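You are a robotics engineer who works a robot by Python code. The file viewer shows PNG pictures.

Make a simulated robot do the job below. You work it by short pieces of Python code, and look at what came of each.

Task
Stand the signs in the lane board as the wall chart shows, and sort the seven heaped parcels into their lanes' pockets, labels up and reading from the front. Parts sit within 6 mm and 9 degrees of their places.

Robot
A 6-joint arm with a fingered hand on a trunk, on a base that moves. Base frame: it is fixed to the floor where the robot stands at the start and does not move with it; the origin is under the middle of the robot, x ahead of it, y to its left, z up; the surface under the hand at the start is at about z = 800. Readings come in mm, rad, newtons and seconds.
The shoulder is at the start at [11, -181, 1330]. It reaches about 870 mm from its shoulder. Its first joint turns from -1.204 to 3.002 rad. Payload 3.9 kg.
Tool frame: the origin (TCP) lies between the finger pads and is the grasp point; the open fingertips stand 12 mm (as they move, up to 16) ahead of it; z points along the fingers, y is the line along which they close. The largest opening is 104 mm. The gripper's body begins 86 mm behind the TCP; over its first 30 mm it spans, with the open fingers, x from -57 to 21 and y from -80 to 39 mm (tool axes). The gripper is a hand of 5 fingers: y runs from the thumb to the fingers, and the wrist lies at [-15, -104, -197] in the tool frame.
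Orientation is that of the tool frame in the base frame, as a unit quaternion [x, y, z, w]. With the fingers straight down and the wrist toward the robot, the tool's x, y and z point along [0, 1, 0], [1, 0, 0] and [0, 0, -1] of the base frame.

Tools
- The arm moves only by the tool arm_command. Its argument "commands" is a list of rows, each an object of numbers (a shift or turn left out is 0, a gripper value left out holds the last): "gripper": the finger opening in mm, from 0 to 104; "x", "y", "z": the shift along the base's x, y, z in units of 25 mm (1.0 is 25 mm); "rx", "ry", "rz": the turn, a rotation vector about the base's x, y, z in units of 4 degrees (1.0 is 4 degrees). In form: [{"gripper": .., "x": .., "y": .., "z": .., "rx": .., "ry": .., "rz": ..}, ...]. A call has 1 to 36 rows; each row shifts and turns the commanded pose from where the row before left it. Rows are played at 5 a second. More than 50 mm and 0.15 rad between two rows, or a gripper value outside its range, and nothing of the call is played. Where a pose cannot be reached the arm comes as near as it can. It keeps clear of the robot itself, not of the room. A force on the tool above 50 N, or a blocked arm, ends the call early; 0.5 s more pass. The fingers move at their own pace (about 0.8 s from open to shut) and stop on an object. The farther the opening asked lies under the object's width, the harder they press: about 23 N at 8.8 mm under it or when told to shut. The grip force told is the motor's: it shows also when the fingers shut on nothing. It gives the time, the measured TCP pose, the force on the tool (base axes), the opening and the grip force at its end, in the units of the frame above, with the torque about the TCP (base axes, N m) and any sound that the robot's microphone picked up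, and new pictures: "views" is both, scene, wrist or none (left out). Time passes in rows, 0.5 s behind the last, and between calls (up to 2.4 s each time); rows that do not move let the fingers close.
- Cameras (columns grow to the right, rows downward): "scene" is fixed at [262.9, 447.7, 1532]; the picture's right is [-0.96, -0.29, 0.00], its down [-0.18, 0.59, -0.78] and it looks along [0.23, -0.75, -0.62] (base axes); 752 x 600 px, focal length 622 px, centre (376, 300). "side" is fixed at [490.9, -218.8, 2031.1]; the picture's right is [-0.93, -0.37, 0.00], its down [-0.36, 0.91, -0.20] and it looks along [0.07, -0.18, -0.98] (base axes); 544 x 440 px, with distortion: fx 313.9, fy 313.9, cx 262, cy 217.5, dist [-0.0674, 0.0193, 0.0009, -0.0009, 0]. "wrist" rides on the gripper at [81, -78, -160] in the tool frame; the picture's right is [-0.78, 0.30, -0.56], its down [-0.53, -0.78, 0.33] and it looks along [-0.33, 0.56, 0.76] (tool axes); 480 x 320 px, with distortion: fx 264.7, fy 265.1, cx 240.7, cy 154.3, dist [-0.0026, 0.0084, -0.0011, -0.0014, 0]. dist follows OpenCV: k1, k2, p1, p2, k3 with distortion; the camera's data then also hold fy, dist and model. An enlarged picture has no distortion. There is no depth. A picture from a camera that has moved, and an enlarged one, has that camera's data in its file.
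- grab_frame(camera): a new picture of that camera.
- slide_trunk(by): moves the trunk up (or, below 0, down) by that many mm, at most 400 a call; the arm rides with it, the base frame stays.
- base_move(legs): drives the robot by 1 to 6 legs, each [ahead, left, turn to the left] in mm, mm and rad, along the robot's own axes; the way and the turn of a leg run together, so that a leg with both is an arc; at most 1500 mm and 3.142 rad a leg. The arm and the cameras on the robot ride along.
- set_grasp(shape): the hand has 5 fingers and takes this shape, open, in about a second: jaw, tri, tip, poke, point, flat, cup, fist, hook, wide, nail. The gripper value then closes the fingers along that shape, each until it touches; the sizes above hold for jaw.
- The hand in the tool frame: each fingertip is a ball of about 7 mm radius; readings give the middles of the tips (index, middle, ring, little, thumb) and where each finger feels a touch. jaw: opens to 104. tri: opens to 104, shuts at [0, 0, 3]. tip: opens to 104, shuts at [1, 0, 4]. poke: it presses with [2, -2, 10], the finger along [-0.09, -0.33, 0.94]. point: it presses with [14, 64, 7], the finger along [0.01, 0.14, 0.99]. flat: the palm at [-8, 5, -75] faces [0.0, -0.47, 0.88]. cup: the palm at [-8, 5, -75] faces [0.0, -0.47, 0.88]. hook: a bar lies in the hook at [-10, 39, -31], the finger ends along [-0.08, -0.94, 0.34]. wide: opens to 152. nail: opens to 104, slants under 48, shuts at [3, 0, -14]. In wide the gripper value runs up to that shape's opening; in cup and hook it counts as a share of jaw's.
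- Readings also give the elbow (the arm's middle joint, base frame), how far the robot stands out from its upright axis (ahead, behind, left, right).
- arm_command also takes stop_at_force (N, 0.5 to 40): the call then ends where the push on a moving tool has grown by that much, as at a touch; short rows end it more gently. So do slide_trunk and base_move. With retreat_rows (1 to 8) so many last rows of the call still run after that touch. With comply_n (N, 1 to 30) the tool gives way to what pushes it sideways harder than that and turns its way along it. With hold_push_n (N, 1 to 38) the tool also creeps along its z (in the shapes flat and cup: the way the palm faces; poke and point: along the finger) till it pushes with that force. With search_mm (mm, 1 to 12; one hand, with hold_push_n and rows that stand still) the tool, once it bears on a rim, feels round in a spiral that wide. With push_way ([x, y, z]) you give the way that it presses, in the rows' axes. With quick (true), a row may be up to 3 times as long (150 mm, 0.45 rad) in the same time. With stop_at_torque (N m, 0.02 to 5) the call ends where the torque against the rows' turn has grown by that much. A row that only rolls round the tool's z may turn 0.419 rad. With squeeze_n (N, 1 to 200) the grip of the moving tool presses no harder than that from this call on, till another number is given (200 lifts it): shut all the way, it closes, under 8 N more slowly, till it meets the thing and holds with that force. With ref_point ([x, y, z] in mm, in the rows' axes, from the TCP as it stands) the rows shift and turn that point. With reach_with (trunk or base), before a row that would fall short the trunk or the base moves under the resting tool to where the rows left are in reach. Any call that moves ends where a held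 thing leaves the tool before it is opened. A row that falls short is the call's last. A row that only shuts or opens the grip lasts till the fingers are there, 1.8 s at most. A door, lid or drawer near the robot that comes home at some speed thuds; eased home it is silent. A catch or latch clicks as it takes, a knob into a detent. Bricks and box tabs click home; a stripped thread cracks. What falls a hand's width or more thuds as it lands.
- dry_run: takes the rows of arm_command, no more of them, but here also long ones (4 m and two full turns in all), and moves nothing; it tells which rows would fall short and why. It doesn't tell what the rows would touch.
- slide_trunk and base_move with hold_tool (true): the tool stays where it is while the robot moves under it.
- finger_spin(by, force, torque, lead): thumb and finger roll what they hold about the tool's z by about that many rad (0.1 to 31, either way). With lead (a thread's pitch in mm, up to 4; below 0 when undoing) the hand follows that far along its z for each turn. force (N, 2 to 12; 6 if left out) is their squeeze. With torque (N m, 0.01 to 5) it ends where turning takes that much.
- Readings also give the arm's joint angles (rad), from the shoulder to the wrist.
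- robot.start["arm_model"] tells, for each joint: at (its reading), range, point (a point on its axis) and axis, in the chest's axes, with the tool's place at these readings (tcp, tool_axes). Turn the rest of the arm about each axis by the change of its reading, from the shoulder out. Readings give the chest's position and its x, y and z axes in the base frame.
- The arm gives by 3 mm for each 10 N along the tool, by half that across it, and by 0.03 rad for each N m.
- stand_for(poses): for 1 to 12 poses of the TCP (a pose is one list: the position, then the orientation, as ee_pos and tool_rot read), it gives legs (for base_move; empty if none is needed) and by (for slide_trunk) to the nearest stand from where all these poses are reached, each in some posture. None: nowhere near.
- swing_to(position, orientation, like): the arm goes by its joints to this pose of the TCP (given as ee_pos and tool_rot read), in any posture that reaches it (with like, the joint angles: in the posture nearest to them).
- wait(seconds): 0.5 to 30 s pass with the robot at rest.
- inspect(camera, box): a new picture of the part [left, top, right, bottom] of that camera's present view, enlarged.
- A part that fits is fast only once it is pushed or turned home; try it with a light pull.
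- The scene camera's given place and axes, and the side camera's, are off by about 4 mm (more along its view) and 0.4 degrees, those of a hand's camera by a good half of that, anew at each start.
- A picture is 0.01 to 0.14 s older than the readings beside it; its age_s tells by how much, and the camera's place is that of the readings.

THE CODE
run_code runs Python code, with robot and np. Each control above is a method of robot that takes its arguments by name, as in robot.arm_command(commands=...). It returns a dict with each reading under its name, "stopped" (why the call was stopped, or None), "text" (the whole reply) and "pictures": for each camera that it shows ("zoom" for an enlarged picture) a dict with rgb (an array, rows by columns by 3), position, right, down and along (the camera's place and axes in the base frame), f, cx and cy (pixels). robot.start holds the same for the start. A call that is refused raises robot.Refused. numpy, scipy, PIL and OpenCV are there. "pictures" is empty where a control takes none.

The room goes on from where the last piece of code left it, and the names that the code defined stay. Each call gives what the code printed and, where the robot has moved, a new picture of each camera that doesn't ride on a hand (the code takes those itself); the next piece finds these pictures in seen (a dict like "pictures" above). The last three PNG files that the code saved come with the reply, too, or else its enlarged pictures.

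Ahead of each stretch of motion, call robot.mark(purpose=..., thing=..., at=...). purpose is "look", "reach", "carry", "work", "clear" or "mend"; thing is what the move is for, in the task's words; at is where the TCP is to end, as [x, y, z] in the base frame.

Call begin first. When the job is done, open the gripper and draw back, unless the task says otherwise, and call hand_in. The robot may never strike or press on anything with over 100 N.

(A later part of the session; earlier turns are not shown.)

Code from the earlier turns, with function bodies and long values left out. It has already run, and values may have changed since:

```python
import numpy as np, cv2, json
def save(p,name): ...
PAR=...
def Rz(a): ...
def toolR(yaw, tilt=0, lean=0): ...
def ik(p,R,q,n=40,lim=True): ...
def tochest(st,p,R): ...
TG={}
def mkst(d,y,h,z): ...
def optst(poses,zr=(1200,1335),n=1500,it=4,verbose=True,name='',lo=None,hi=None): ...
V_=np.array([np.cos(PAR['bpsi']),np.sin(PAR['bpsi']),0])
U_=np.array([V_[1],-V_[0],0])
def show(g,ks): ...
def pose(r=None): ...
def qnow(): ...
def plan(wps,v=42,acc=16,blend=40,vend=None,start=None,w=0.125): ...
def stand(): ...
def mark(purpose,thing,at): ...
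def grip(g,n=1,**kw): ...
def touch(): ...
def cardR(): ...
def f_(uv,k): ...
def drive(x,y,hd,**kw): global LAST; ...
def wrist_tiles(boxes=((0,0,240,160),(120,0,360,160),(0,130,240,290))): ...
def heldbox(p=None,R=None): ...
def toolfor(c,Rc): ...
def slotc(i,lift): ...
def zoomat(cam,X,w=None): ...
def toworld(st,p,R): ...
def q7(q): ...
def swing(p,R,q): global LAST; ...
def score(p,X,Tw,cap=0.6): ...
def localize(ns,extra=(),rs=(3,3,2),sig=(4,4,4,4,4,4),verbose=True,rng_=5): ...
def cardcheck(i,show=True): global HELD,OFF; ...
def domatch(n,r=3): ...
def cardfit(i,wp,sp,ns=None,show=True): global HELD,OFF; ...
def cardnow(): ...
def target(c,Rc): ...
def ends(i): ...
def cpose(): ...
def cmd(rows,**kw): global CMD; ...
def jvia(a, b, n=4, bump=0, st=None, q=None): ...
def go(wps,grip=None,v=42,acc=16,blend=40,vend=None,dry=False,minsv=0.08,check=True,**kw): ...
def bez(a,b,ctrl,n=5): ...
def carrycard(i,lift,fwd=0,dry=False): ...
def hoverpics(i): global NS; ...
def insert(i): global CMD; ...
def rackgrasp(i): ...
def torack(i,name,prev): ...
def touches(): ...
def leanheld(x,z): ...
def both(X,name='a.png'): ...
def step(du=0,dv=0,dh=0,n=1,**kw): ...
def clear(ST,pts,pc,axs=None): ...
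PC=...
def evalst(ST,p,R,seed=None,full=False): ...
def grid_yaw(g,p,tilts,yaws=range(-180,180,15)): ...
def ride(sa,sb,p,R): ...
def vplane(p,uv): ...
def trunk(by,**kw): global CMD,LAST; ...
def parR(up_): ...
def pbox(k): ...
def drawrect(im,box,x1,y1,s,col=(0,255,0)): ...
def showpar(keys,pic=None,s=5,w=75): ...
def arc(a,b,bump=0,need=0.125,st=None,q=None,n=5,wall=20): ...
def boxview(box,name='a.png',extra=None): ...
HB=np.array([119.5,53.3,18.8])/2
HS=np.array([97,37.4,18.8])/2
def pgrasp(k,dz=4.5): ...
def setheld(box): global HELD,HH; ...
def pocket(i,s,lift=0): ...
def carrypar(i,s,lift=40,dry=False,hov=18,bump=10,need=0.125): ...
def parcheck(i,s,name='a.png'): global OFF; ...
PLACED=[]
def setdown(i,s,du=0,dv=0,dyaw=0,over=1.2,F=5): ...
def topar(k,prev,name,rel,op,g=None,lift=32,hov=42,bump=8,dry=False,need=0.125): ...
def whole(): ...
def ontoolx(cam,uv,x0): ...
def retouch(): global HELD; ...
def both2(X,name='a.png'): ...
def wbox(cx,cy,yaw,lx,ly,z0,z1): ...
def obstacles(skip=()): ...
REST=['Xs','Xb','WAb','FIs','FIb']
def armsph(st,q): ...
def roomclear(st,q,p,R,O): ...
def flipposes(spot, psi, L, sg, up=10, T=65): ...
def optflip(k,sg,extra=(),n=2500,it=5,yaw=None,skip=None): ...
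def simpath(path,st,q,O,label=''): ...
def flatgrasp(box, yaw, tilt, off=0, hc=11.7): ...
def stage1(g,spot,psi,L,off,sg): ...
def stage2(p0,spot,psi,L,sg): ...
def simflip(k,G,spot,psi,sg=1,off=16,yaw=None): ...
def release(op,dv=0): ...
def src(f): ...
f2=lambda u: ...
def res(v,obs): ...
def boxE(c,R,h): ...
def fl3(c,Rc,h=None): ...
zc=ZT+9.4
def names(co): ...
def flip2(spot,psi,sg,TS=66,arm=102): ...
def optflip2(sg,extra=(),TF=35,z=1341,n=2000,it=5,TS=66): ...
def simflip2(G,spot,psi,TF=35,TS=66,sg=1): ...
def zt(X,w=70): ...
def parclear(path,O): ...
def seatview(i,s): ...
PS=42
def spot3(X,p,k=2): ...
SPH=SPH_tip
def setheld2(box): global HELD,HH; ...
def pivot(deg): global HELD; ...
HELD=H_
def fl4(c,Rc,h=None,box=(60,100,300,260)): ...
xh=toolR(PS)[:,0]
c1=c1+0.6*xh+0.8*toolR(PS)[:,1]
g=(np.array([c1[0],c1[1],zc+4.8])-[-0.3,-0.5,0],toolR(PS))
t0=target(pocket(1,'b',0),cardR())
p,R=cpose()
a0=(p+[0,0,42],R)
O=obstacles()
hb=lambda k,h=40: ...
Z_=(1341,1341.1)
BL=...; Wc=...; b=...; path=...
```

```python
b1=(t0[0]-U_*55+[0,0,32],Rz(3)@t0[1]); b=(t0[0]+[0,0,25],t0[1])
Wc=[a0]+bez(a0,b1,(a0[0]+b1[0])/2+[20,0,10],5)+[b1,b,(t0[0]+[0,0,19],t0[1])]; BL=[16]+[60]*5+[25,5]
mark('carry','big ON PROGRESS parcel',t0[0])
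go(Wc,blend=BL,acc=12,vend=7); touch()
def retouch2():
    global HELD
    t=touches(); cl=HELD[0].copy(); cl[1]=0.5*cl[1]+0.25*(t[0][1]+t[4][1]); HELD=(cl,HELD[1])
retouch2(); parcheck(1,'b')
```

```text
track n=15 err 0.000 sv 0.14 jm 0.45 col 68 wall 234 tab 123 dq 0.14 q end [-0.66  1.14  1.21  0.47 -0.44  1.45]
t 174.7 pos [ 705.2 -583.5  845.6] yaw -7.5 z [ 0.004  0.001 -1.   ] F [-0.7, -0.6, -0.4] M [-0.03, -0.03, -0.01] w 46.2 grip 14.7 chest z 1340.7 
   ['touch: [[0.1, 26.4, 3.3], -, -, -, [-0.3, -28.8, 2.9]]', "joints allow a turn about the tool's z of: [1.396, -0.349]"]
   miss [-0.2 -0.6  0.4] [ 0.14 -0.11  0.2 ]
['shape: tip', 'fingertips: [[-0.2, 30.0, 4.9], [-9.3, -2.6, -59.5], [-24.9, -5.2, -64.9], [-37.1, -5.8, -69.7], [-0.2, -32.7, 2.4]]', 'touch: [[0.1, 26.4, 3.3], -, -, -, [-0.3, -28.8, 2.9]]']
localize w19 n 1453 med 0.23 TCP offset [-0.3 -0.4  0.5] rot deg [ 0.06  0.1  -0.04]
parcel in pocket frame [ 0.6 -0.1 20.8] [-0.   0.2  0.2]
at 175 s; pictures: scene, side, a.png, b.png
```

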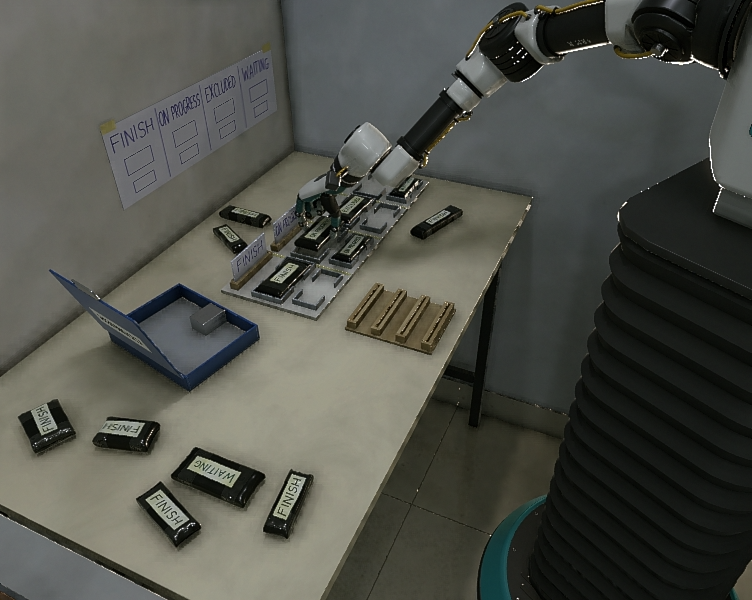

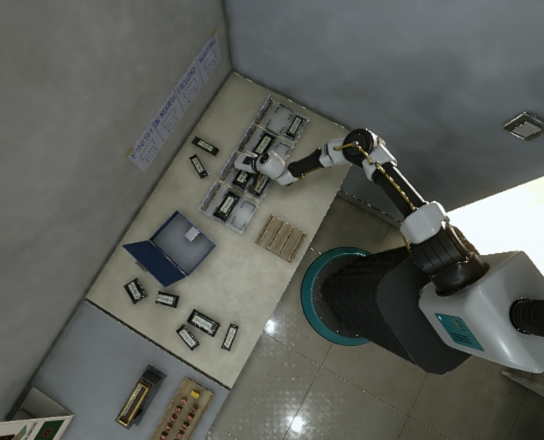

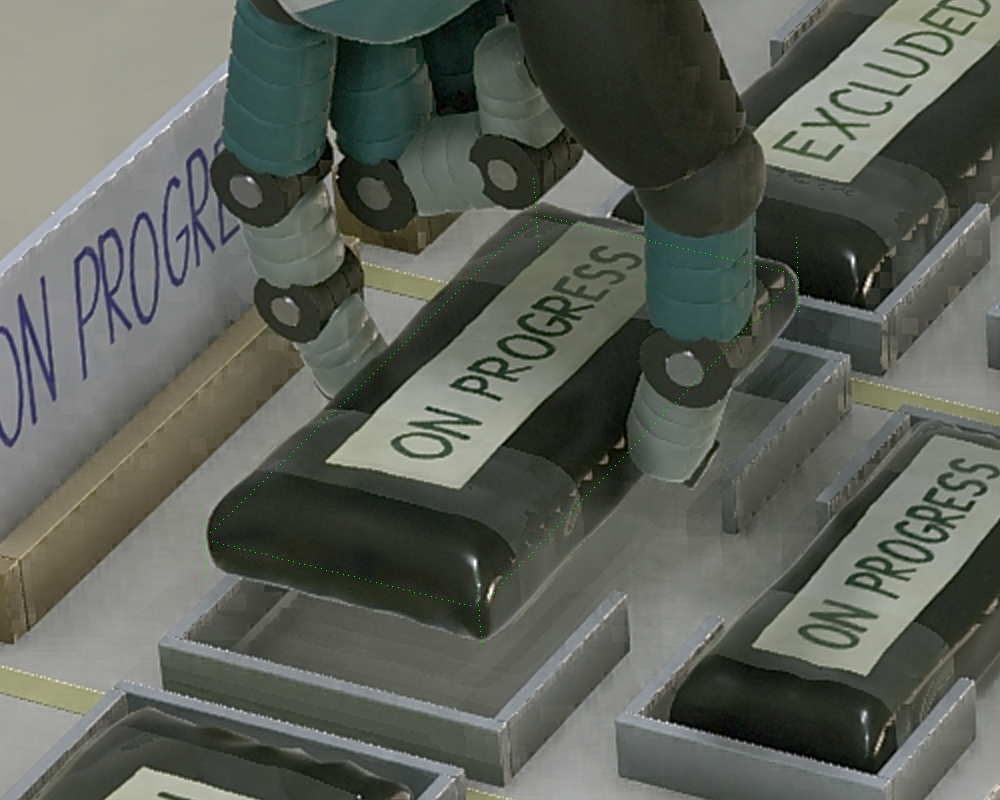

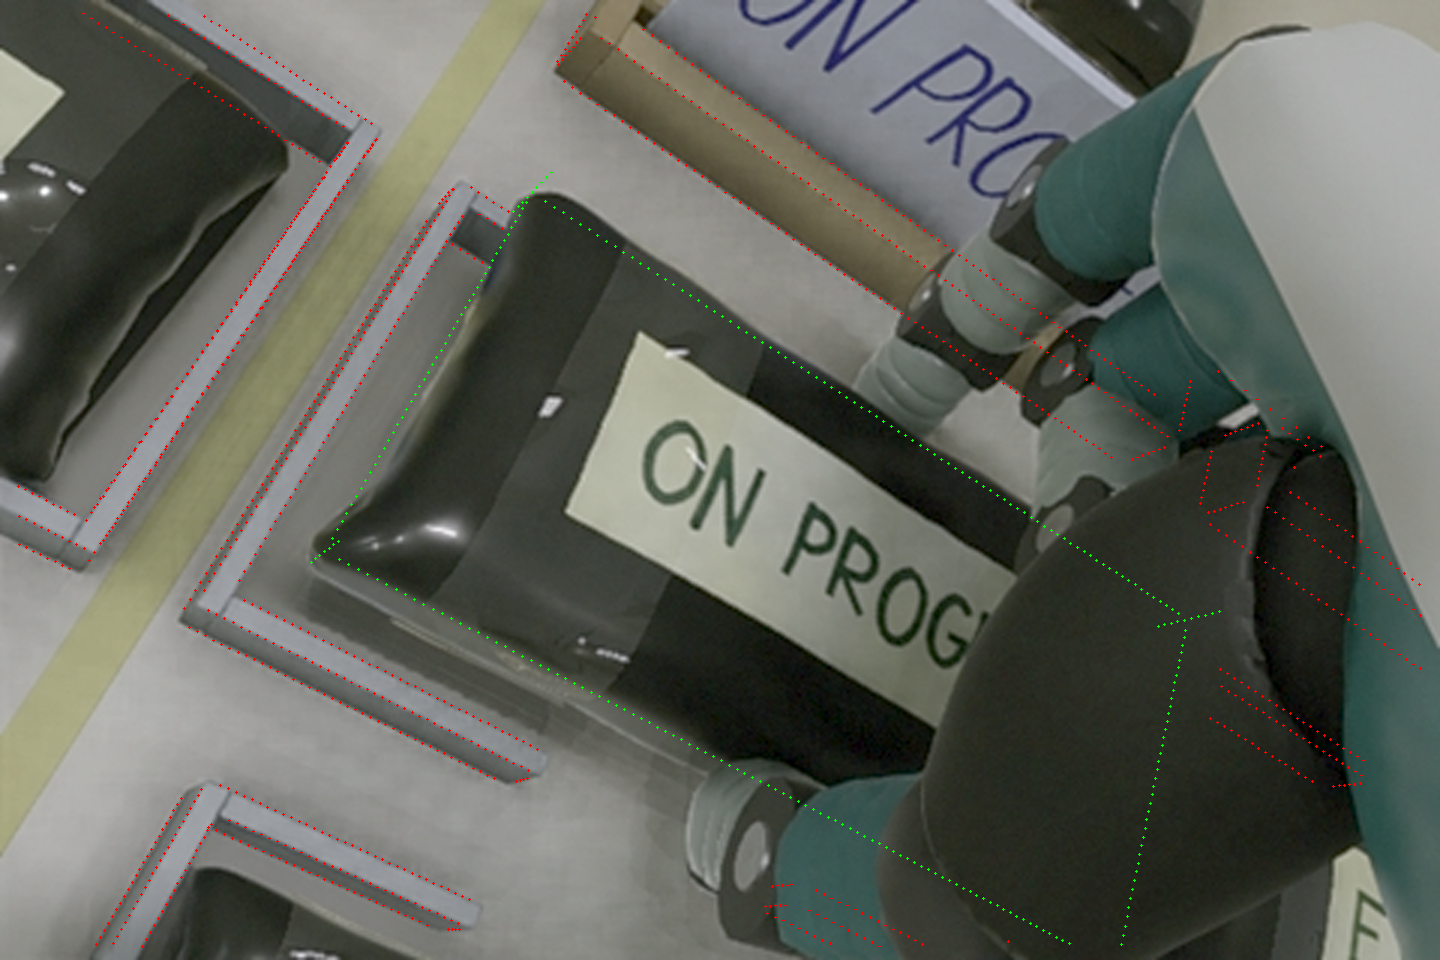

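```python
print({k:round(float(v),1) for k,v in PAR.items()})
gap=PAR['vb']-PAR['vs']-HB[1]-HS[1]; print('gap between the two parcels',gap)
assert gap>17
e=setdown(1,'b',du=0.3,over=1.0); touch(); seatview(1,'b')
```

```text
{'bx': 624.2, 'by': -353.0, 'bpsi': -0.1, 'zt': 802.5, 'hb': 8.1, 'Lb': 578.7, 'Wb': 209.2, 'pitch': 144.8, 'vh': 185.1, 'Lh': 124.6, 'Wh': 17.8, 'Hh': 14.7, 'Ls': 114.9, 'Ws': 5.5, 'vb': 110.1, 'Lbo': 132.7, 'Wbo': 66.7, 't': 2.8, 'Hp': 11.6, 'gb': 40.5, 'vs': 35.2, 'Lso': 110.7, 'Wso': 50.7, 'gs': 40.5, 'rx': 404.3, 'ry': -321.3, 'rpsi': -0.1, 'hr': 5.0, 'Lr': 132.9, 'Wr': 165.1, 'rp': 47.0, 'Lc': 111.8, 'Tc': 2.9, 'Hc': 61.7, 'cu0': -0.2, 'cv0': -0.1, 'cu1': -0.1, 'cv1': -0.0, 'cu2': 0.1, 'cv2': -0.0, 'cu3': 0.0, 'cv3': -0.1}
gap between the two parcels 29.542590502293802
t 176.5 pos [ 704.6 -582.8  824.6] yaw -8.0 z [ 0.004 -0.005 -1.   ] F [-0.3, 0.6, 1.4] M [-0.02, 0.05, 0.01] w 46.1 grip 14.9 chest z 1341.2 STOP stopped in row 5: the force on the tool changed by as much as was asked; the commanded pose now lies on the row's line, as far along as the tool got
   ['touch: [[-0.6, 26.2, 4.6], -, -, -, [0.1, -29.2, 3.6]]', "joints allow a turn about the tool's z of: [1.396, -0.175]", "stopped in row 5: the force on the tool changed by as much as was asked; the commanded pose now lies on the row's line, as far along as the tool got"]
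   in pocket frame [-0.  -0.8 -0.2]
['shape: tip', 'fingertips: [[-0.2, 30.0, 4.9], [-9.3, -2.6, -59.5], [-24.9, -5.2, -64.9], [-37.1, -5.8, -69.7], [-0.2, -32.7, 2.4]]', 'touch: [[-0.6, 26.2, 4.6], -, -, -, [0.1, -29.2, 3.6]]']
at 177 s; pictures: scene, side, a.png
```

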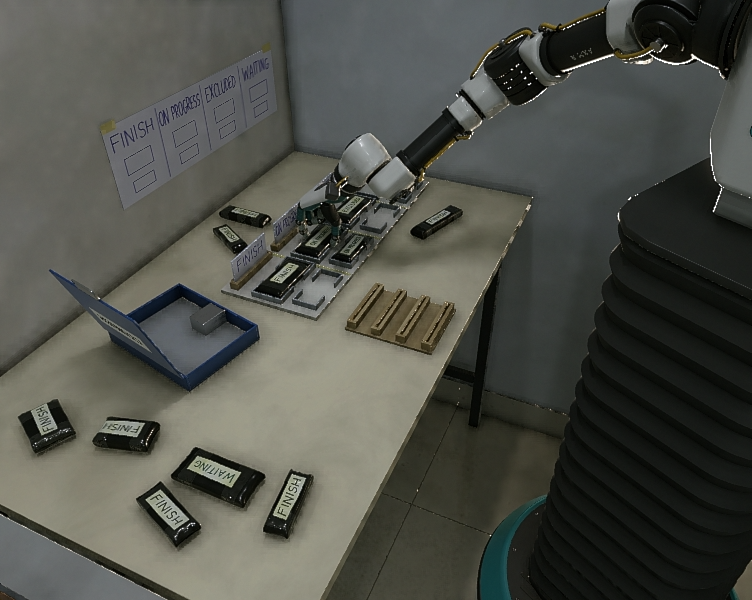

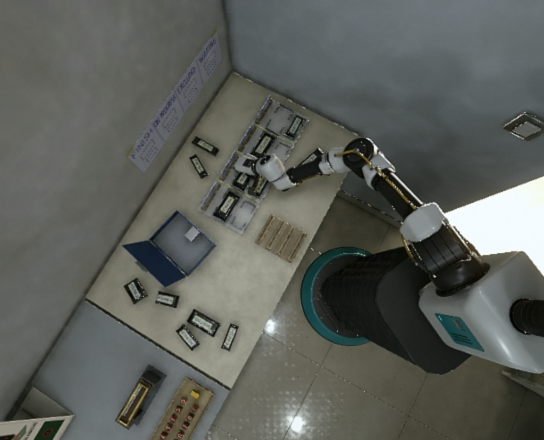

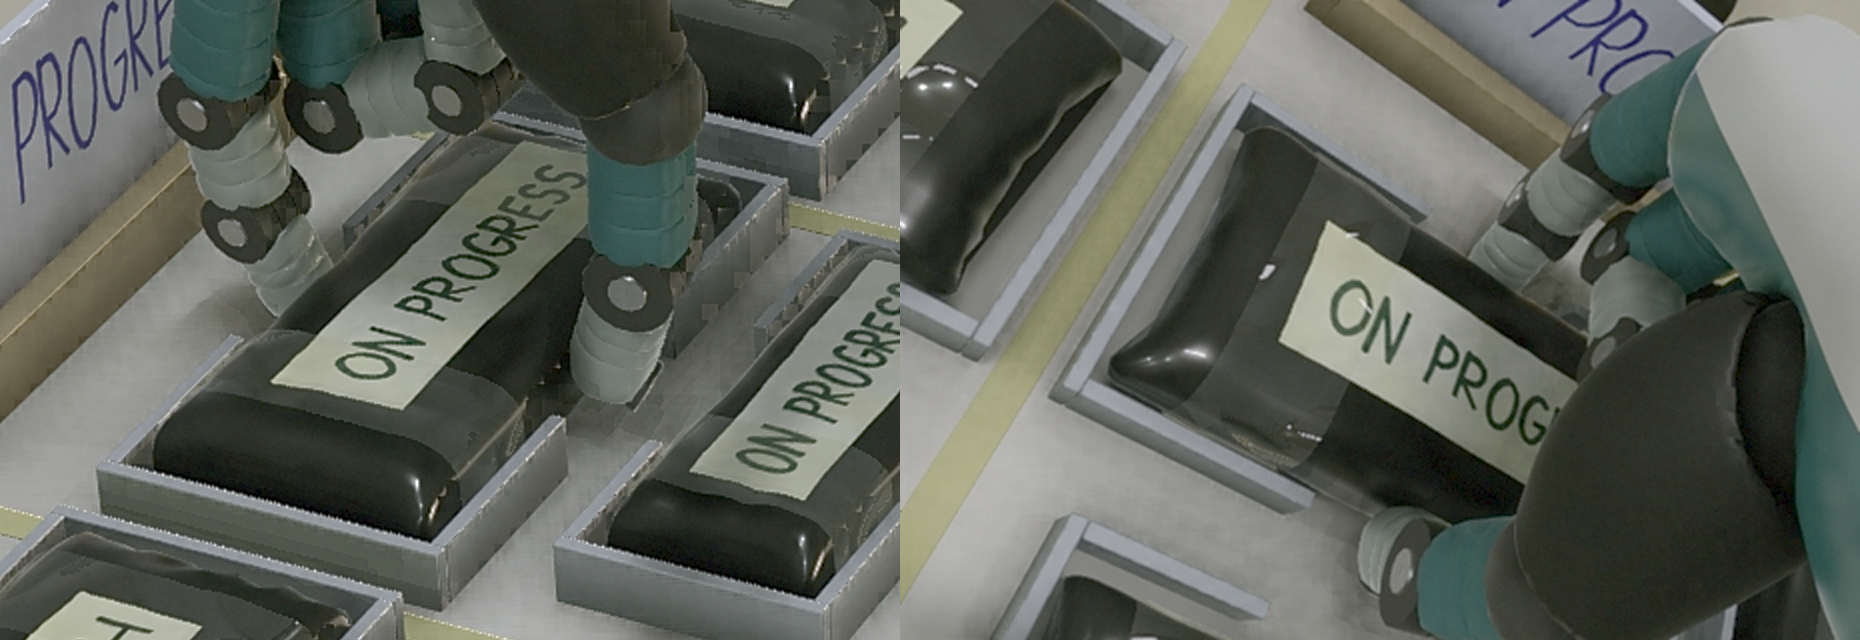

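```python
PLACED.append((pocket(1,'b'),cardR(),HB))
G7=(268,-280,51.5,1341); S7=np.array(mkst(*G7)); S7[3]=stand()[3]
gS=(np.array([PC['FIs'][0],PC['FIs'][1],zc+4.6]),toolR(PC['FIs'][3]+180))
show(G7,[gS,(gS[0]+[0,0,45],gS[1]),'small0_r',hb('small0_r'),'WAb',hb('WAb')])
p,R=cpose(); hv=(gS[0]+[0,0,48],gS[1]); rp=ride(S7,stand(),*hv); print(rp[0].round())
a0=(p+[0,0,26],R); a1=(p-U_*70-V_*12+[0,0,38],Rz(5)@R)
Wc=[a0,a1]+arc(a1,rp,bump=6)+[rp]; BL=[9,40]+[60]*5
O=obstacles(); O['board']=(O['board'][0]-[0,0,3.6],O['board'][1],O['board'][2]-[0,0,3.6]); O.update({'pl%d'%i:x for i,x in enumerate(PLACED)})
path=plan(Wc,blend=BL,acc=12,vend=14,start=(p,R)); simpath(path[3:],stand(),qnow(),O,'away'); print(np.array([x[0] for x in path]).round())
go(Wc,blend=BL,acc=12,vend=14,dry=True)
```

```text
stand [[ 110. -280.   52. 1341.]]
   [2.12] [ 0.64  0.01  0.79  0.18 -0.8  -0.28] jm 0.41 sv 0.28 col 33 wall 599 tab 123 en 0.000
   [1.96] [ 0.6   0.01  1.    0.15 -0.97 -0.24] jm 0.41 sv 0.37 col 29 wall 594 tab 168 en 0.000
  small0_r [1.69] [-0.02  0.89  1.21  1.37 -1.81 -2.4 ] jm 0.20 sv 0.22 col 137 wall 372 tab 129 en 0.000
   [1.65] [-0.12  1.03  1.36  1.54 -1.78 -2.3 ] jm 0.23 sv 0.22 col 157 wall 345 tab 169 en 0.000
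  WAb [1.69] [ 0.39  0.12  1.23  0.5  -1.09 -0.67] jm 0.52 sv 0.41 col 24 wall 560 tab 124 en 0.000
   [1.73] [ 0.39  0.13  1.36  0.48 -1.21 -0.6 ] jm 0.53 sv 0.46 col 25 wall 558 tab 164 en 0.000
[514.  61. 865.]
arc bow (1.327237137721776, 0)
away n 16 err 0.000 sv 0.15 jm 0.41 col 24 wall 237 room 26 signs 0 q [ 0.6   0.01  1.01  0.15 -0.98 -0.24]
[[ 705. -583.  825.]
 [ 705. -583.  837.]
 [ 704. -570.  853.]
 [ 703. -535.  858.]
 [ 696. -494.  863.]
 [ 683. -455.  865.]
 [ 670. -415.  866.]
 [ 657. -375.  867.]
 [ 644. -336.  868.]
 [ 631. -296.  869.]
 [ 618. -256.  869.]
 [ 605. -217.  869.]
 [ 592. -177.  869.]
 [ 579. -138.  869.]
 [ 566.  -98.  869.]
 [ 553.  -58.  868.]
 [ 540.  -19.  867.]
 [ 527.   21.  866.]
 [ 519.   47.  865.]
 [ 514.   61.  865.]]
track n=19 err 0.000 sv 0.14 jm 0.41 col 24 wall 233 tab 131 dq 0.15 q end [ 0.6   0.01  1.01  0.15 -0.98 -0.24]
every row is in reach [0.17 0.16 0.14 0.15 0.17 0.2  0.23 0.28 0.33 0.38 0.43 0.45 0.46 0.47 0.48 0.48 0.48 0.45 0.4  0.38]
at 177 s; pictures: scene, side
```

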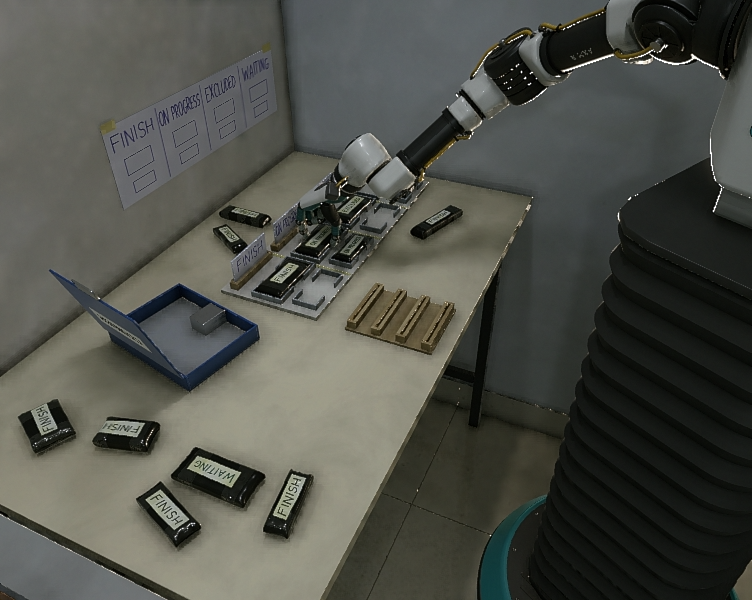

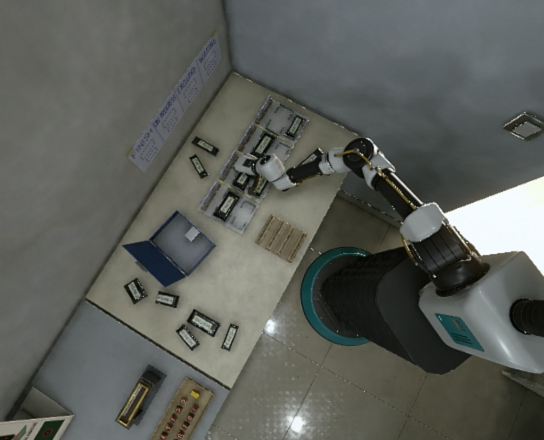

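```python
mark('clear','big ON PROGRESS parcel',a0[0]); grip(61)
mark('reach','small FINISH parcel',gS[0])
go(Wc,grip=lambda i,n,p:(53 if i>=4 else None),blend=BL,acc=12,vend=14)
drive(*S7[:3]); CMD=None; touch(); print(pose()[0]-hv[0])
boxview(pbox('FIs'))
```

```text
t 177.9 pos [ 705.5 -582.4  825.2] yaw -8.0 z [ 0.004 -0.005 -1.   ] F [1.3, -0.5, -0.4] M [0.01, -0.02, 0.01] w 63.3 grip 0.1 chest z 1341.2 
   ['mean force: [-0.14, 0.2, 0.63]', "joints allow a turn about the tool's z of: [1.396, -0.175]"]
track n=19 err 0.000 sv 0.14 jm 0.41 col 24 wall 233 tab 131 dq 0.15 q end [ 0.6   0.01  1.01  0.15 -0.98 -0.24]
t 182.9 pos [514.7  59.2 863.3] yaw 66.1 z [ 0.004  0.001 -1.   ] F [-0.5, 0.1, 0.0] M [0.04, 0.05, -0.02] w 53.0 grip 0.0 chest z 1341.7 
   ["joints allow a turn about the tool's z of: [1.396, -0.698]"]
   miss [ 0.5 -1.4 -1.2] [ 0.06 -0.25 -0.  ]
t 185.1 pos [667.5  72.9 865.4] yaw 62.7 z [ 0.004 -0.001 -1.   ] F [0.1, -0.2, 0.3] M [0.01, 0.04, 0.01] w 53.0 grip 0.1 chest z 1340.7 
   stand [ 109.8 -281.1   51.4 1340.7] [110.6, -280.2, 0.899]
['shape: tip', 'fingertips: [[-1.0, 33.9, 3.7], [-9.4, -3.8, -47.4], [-24.7, -6.4, -54.6], [-35.8, -6.9, -62.0], [-0.7, -34.0, 2.1]]']
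[ 1.5        -5.6         0.85237265]
at 185 s; pictures: scene, side, a.png
```

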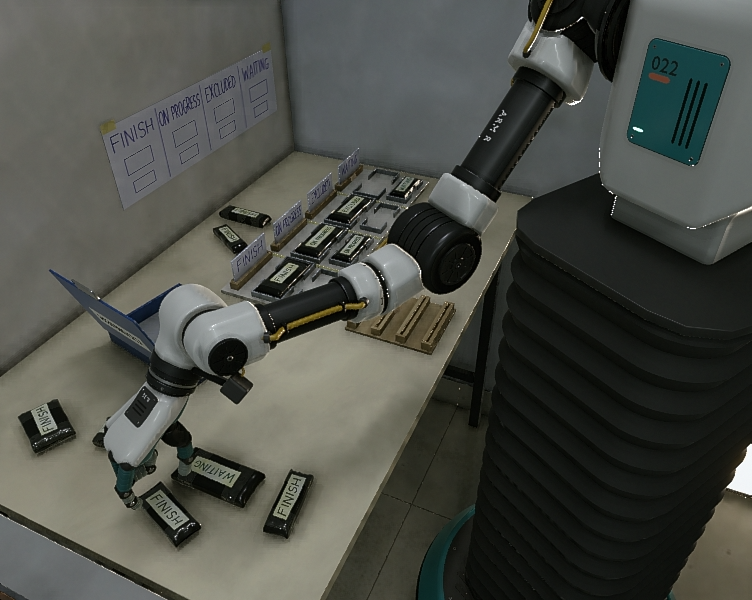

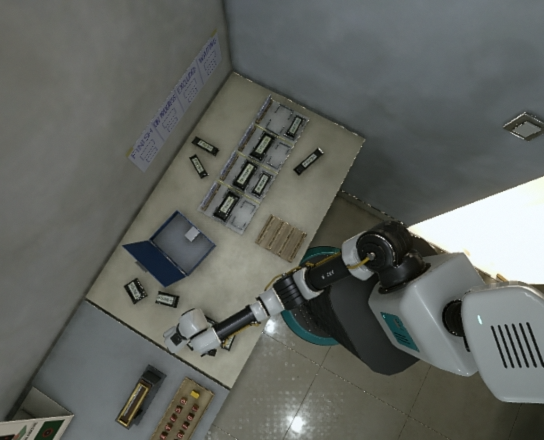

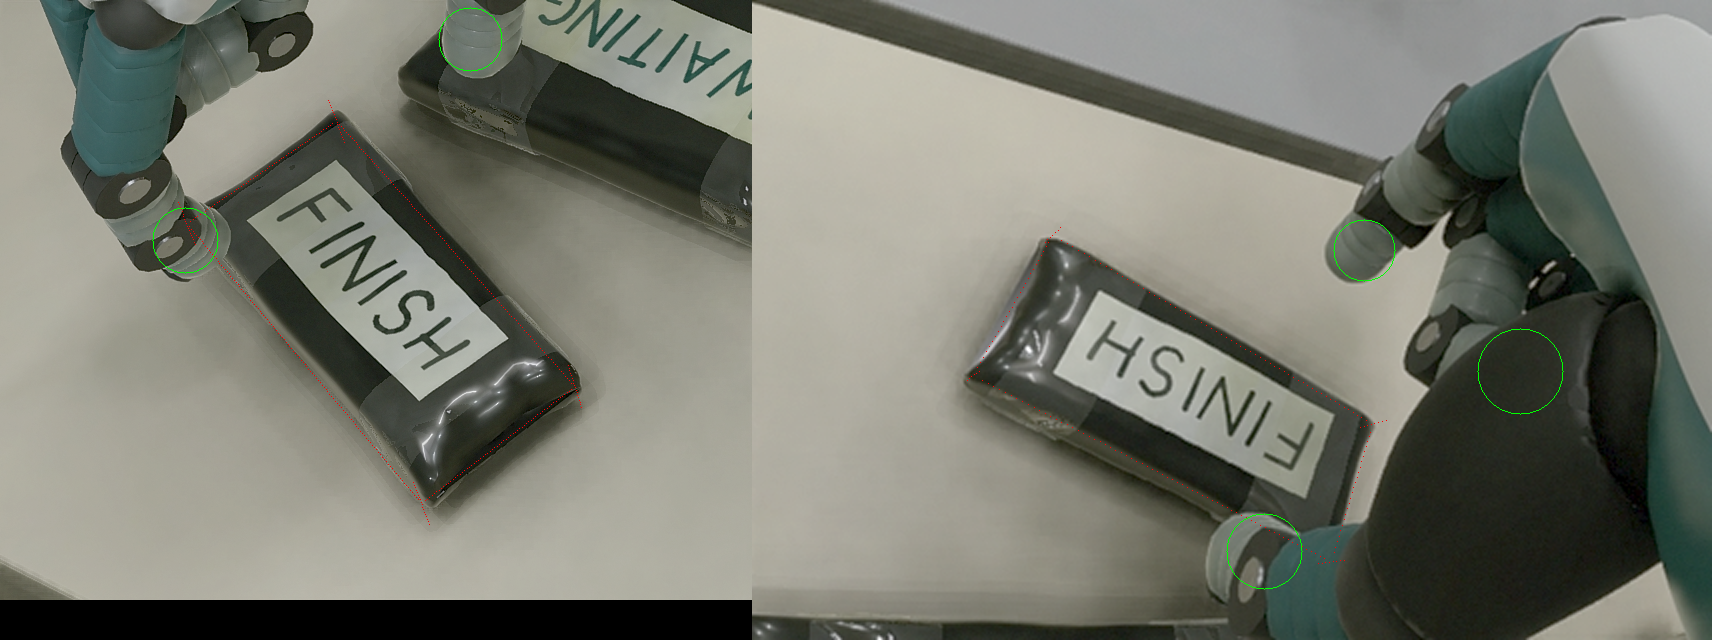

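```python
PC['FIs']=(665.5,77.8,zc,-117.4); gS=(np.array([665.5,77.8,zc+4.6]),gS[1])
go([(gS[0]+[0,0,26],gS[1]),gS],blend=12,vend=8)
grip(0,squeeze_n=15); touch(); OFF=(np.array([-0.3,-0.3,-0.5]),np.eye(3)); setheld2(pbox('FIs')); REST.remove('FIs'); print(HELD[0].round(1))
t0=target(pocket(0,'s',0),cardR()); p,R=cpose(); a0=(p+[0,0,44],R); b=(t0[0]+[0,0,42],t0[1])
Wc=[a0]+arc(a0,b,bump=8)+[b,(t0[0]+[0,0,18],t0[1])]; BL=[16]+[60]*5+[14]
O=obstacles(); O['board']=(O['board'][0]-[0,0,3.6],O['board'][1],O['board'][2]-[0,0,3.6]); O.update({'pl%d'%i:x for i,x in enumerate(PLACED)})
path=plan(Wc,blend=BL,acc=12,vend=9,start=cpose()); simpath(path[2:],stand(),qnow(),O,'carry'); print(parclear(path[3:-2],O)); print(np.array([x[0] for x in path[::2]]).round())
go(Wc+[t0],blend=BL+[3],acc=12,vend=9,dry=True); boxview(pbox('FIs'))
```

```text
track n=4 err 0.000 sv 0.27 jm 0.41 col 29 wall 591 tab 123 dq 0.09 q end [ 0.64  0.01  0.79  0.18 -0.8  -0.28]
t 186.2 pos [665.7  76.2 815.9] yaw 62.7 z [ 0.004 -0.001 -1.   ] F [0.3, -0.2, 0.1] M [0.01, 0.0, 0.01] w 53.0 grip 0.0 chest z 1340.7 
   ["joints allow a turn about the tool's z of: [1.047, -0.349]"]
   miss [ 0.2 -1.6 -0.6] [-0.05 -0.22  0.11]
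t 187.7 pos [665.7  75.9 815.8] yaw 62.7 z [ 0.004 -0.001 -1.   ] F [1.3, 0.1, 0.0] M [-0.02, 0.02, 0.05] w 32.6 grip 15.2 chest z 1340.7 
   ['mean force: [0.05, -0.03, -0.21]', 'touch: [[0.9, 17.9, 3.3], -, -, -, [0.5, -19.9, 2.7]]', "joints allow a turn about the tool's z of: [1.047, -0.349]"]
['shape: tip', 'fingertips: [[1.1, 21.9, 3.4], [-8.8, -4.2, -51.9], [-24.3, -6.7, -59.7], [-35.8, -8.3, -65.7], [-0.1, -25.3, 2.6]]', 'touch: [[0.9, 17.9, 3.3], -, -, -, [0.5, -19.9, 2.7]]']
[ 0.9 -1.   3.4]
arc bow (1.7154682264445067, 0)
carry n 18 err 0.000 sv 0.22 jm 0.20 col 27 wall 345 room 24 pl3 18 q [-0.07  0.95  1.29  1.45 -1.8  -2.35]
(22.7, 'box', 11)
[[ 666.   78.  817.]
 [ 665.   77.  852.]
 [ 664.   18.  864.]
 [ 661.  -47.  868.]
 [ 659. -112.  870.]
 [ 657. -177.  871.]
 [ 655. -242.  871.]
 [ 653. -307.  870.]
 [ 651. -372.  868.]
 [ 649. -421.  865.]
 [ 649. -428.  842.]]
track n=21 err 0.000 sv 0.22 jm 0.19 col 27 wall 347 tab 123 dq 0.16 q end [-0.02  0.89  1.21  1.37 -1.81 -2.4 ]
every row is in reach [0.28 0.3  0.35 0.41 0.43 0.43 0.43 0.42 0.41 0.38 0.36 0.33 0.31 0.29 0.27 0.26 0.24 0.23 0.22 0.22 0.22 0.22]
at 188 s; pictures: scene, side, a.png
```

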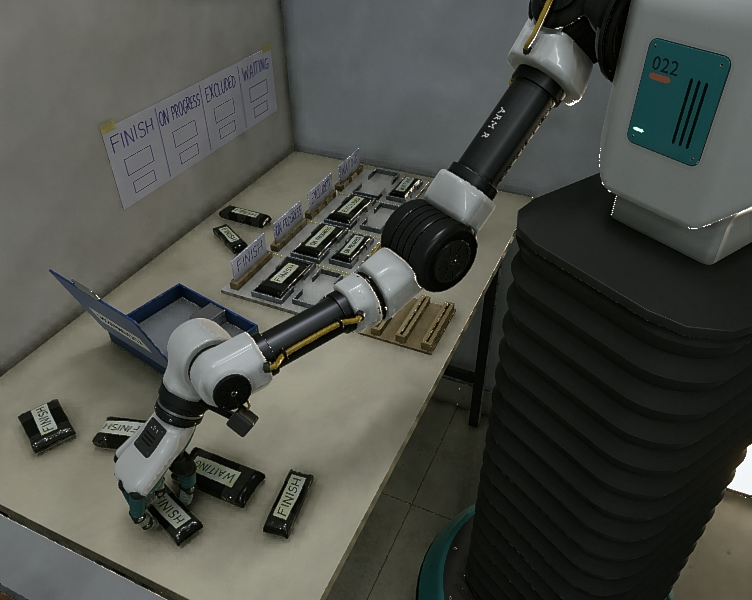

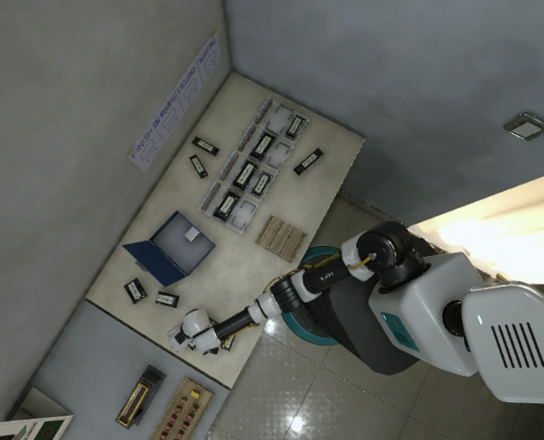

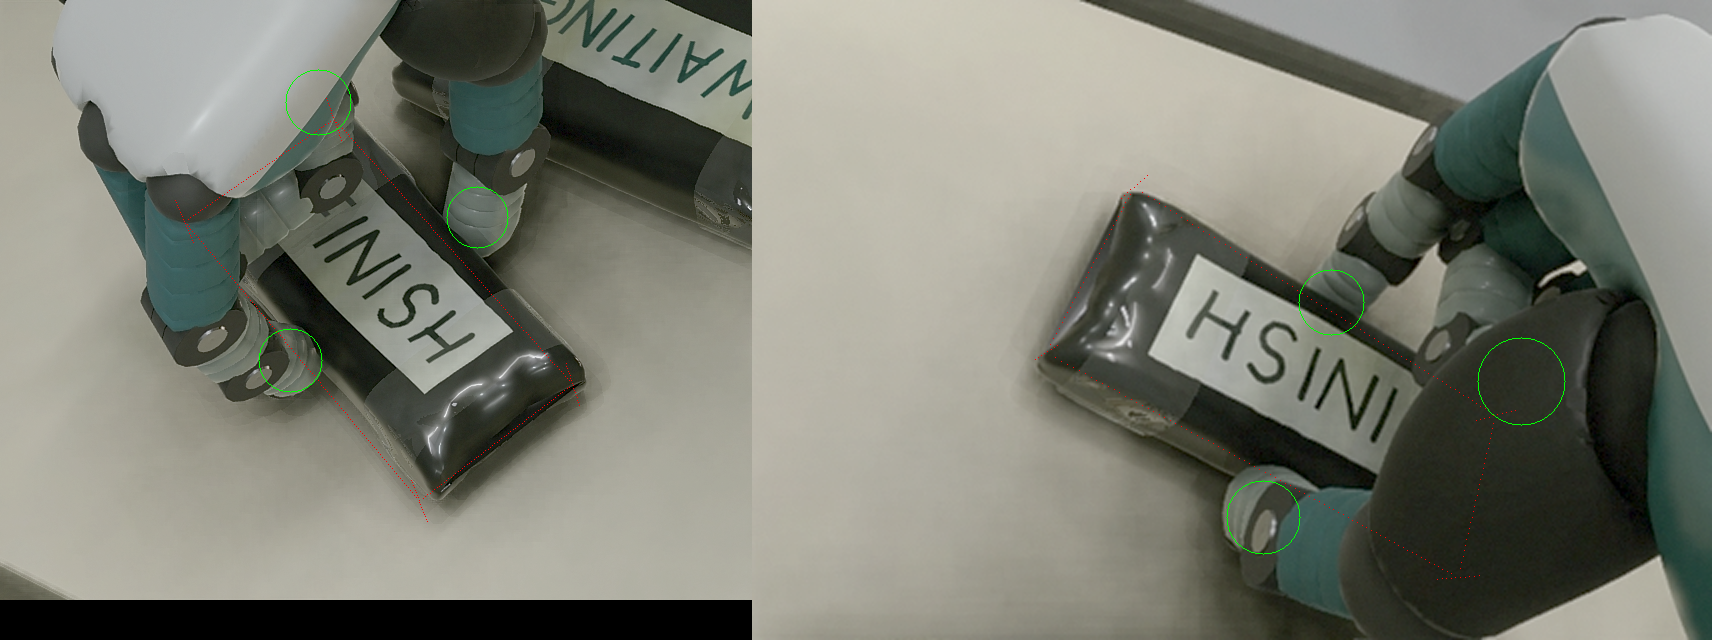

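```python
Q=qnow(); dl=[]
for p_,R_ in path:
    Q=ik(*tochest(stand(),p_,R_),Q)[0]; X=p_+SPH[:,:3]@R_.T; Wr,rw=armsph(stand(),Q); X=np.vstack([X,Wr]); r_=np.r_[SPH[:,3],rw]; c_,Rb_,h_=O['lid']
    dl.append((np.linalg.norm(np.maximum(np.abs((X-c_)@Rb_)-h_,0),axis=1)-r_).min())
print('lid',min(dl)); assert min(dl)>35
mark('carry','small FINISH parcel',t0[0])
go(Wc,blend=BL,acc=12,vend=9); touch(); retouch2(); parcheck(0,'s')
```

```text
lid 32.96697041128364
Traceback (most recent call last):
  File "code137", line 6, in <module>
    print('lid',min(dl)); assert min(dl)>35
                                 ^^^^^^^^^^
AssertionError
at 188 s; pictures: none, as the robot has not moved
```

```python
Wc=[a0]+bez(a0,b,(a0[0]+b[0])/2+[-40,0,16],5)+[b,(t0[0]+[0,0,18],t0[1])]
path=plan(Wc,blend=BL,acc=12,vend=9,start=cpose()); simpath(path[2:],stand(),qnow(),O,'carry'); simpath(path,stand(),qnow(),{'lid':O['lid']},'lid'); r1=parclear(path[3:-2],O); print(r1); assert r1[0]>15
mark('carry','small FINISH parcel',t0[0])
go(Wc,blend=BL,acc=12,vend=9); touch(); retouch2(); parcheck(0,'s')
```

```text
carry n 18 err 0.000 sv 0.22 jm 0.20 col 26 wall 344 room 24 pl3 18 q [-0.07  0.95  1.29  1.45 -1.8  -2.35]
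lid n 20 err 0.000 sv 0.22 jm 0.20 col 26 wall 344 room 19 table 0 q [-0.07  0.95  1.29  1.45 -1.8  -2.35]
(27.5, 'WAb', 0)
track n=20 err 0.000 sv 0.22 jm 0.20 col 26 wall 344 tab 123 dq 0.17 q end [-0.07  0.95  1.29  1.45 -1.8  -2.35]
t 192.8 pos [ 648.  -429.4  842.6] yaw 171.9 z [-0.001  0.002 -1.   ] F [-0.3, 0.4, 0.3] M [-0.02, 0.0, 0.0] w 32.3 grip 15.0 chest z 1340.7 
   ['touch: [[0.8, 17.9, 3.9], -, -, -, [-1.0, -20.4, 3.0]]', "joints allow a turn about the tool's z of: [1.396, -0.349]"]
   miss [-0.8 -1.5  0.6] [-0.14  0.05 -0.46]
['shape: tip', 'fingertips: [[1.1, 21.9, 3.4], [-8.6, -3.8, -57.7], [-26.3, -4.2, -65.8], [-36.8, -6.0, -69.5], [-0.1, -25.3, 2.6]]', 'touch: [[0.8, 17.9, 3.9], -, -, -, [-1.0, -20.4, 3.0]]']
localize w20 n 1367 med 0.37 TCP offset [-0.3  0.5 -1. ] rot deg [-0.18 -0.03  0.01]
parcel in pocket frame [ 0.8 -0.5 18.2] [ 0.  -0.3 -0.4]
at 193 s; pictures: scene, side, a.png, b.png
```

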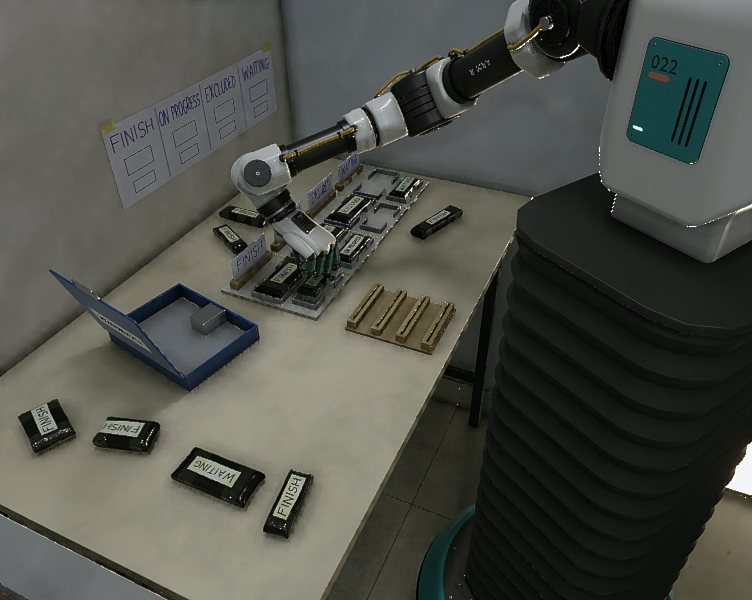

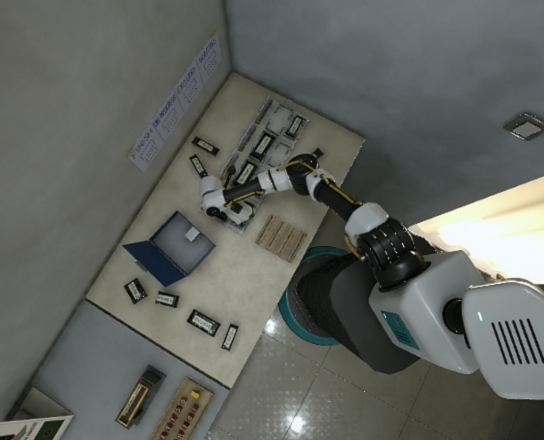

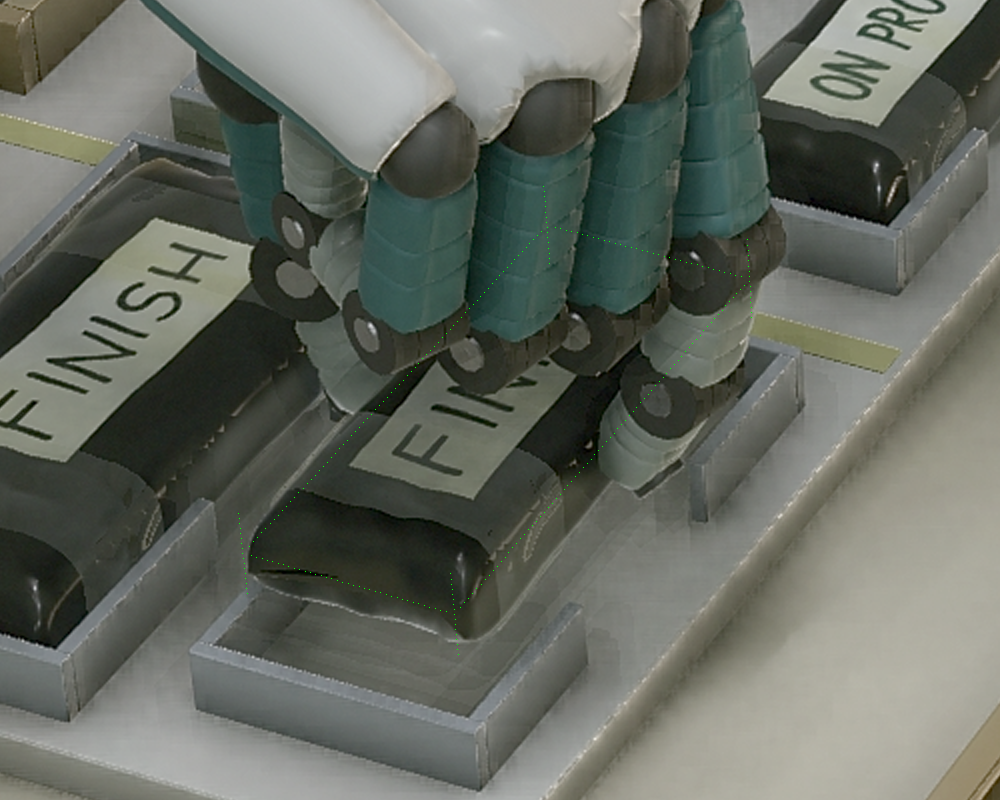

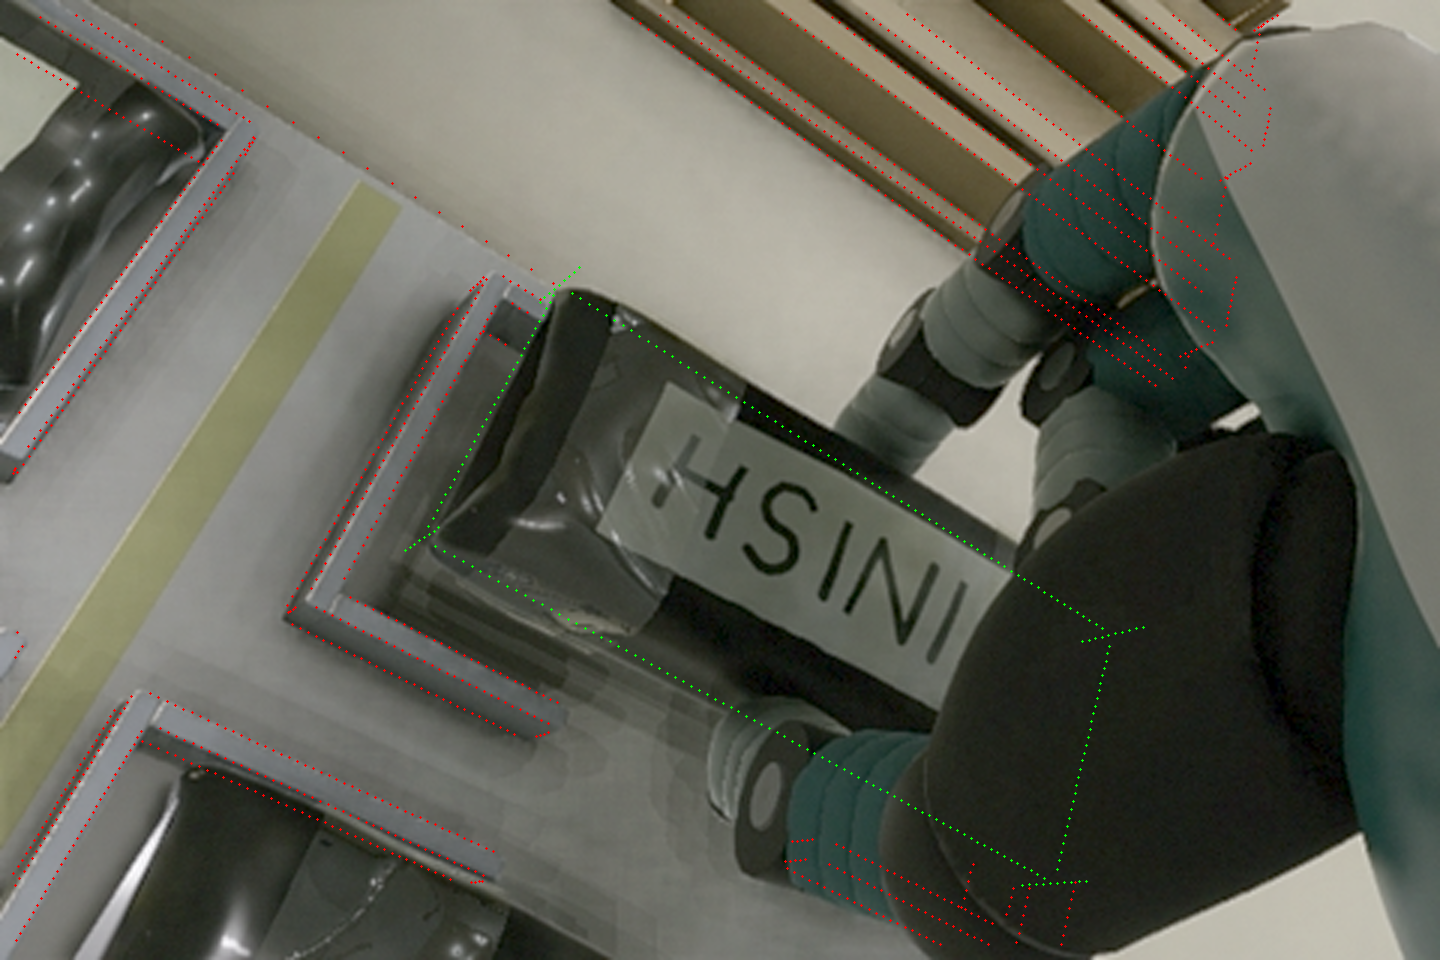

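```python
e=setdown(0,'s',dv=0.6,dyaw=-0.6,over=1.0); touch(); seatview(0,'s')
save(showpar(['WAb'],s=4),'b.png')
ks=['big3',hb('big3',42),hb('big3',20)]
for h_ in (0,10,20,30,40):
    gg,sc=optst(ks,name='h%d'%h_,n=700,lo=[225,-560,h_,1341],hi=[560,200,h_+0.1,1341.1])
```

```text
t 194.5 pos [ 648.  -427.1  825.1] yaw 171.8 z [-0.005  0.012 -1.   ] F [0.6, -0.1, 1.3] M [0.0, 0.02, 0.0] w 32.2 grip 15.5 chest z 1340.7 STOP stopped in row 4: the force on the tool changed by as much as was asked; the commanded pose now lies on the row's line, as far along as the tool got
   ['touch: [[0.5, 18.4, 4.1], -, -, -, [0.8, -20.3, 2.6]]', "joints allow a turn about the tool's z of: [1.571, -0.524]", "stopped in row 4: the force on the tool changed by as much as was asked; the commanded pose now lies on the row's line, as far along as the tool got"]
   in pocket frame [-1.5 -0.8  0.7]
['shape: tip', 'fingertips: [[1.1, 21.9, 3.4], [-8.6, -3.8, -57.7], [-26.3, -4.2, -65.8], [-36.8, -6.0, -69.5], [-0.1, -25.3, 2.6]]', 'touch: [[0.5, 18.4, 4.1], -, -, -, [0.8, -20.3, 2.6]]']
h0 [([225.0, -351.0, 0.0, 1341.0], 1.8), ([225.0, -351.0, 0.0, 1341.0], 1.8), ([225.0, -353.0, 0.0, 1341.0], 1.8)]
h10 [([269.0, -384.0, 10.0, 1341.0], 1.8), ([271.0, -386.0, 10.0, 1341.0], 1.8), ([268.0, -384.0, 10.0, 1341.0], 1.8)]
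h20 [([337.0, -472.0, 20.0, 1341.0], 1.8), ([340.0, -480.0, 20.0, 1341.0], 1.8), ([332.0, -464.0, 20.0, 1341.0], 1.8)]
h30 [([371.0, -505.0, 30.0, 1341.0], 1.62), ([371.0, -503.0, 30.0, 1341.0], 1.61), ([356.0, -477.0, 30.0, 1341.0], 1.6)]
h40 [([388.0, -490.0, 40.0, 1341.0], 1.18), ([389.0, -490.0, 40.0, 1341.0], 1.17), ([389.0, -492.0, 40.0, 1341.0], 1.16)]
at 194 s; pictures: scene, side, a.png, b.png
```

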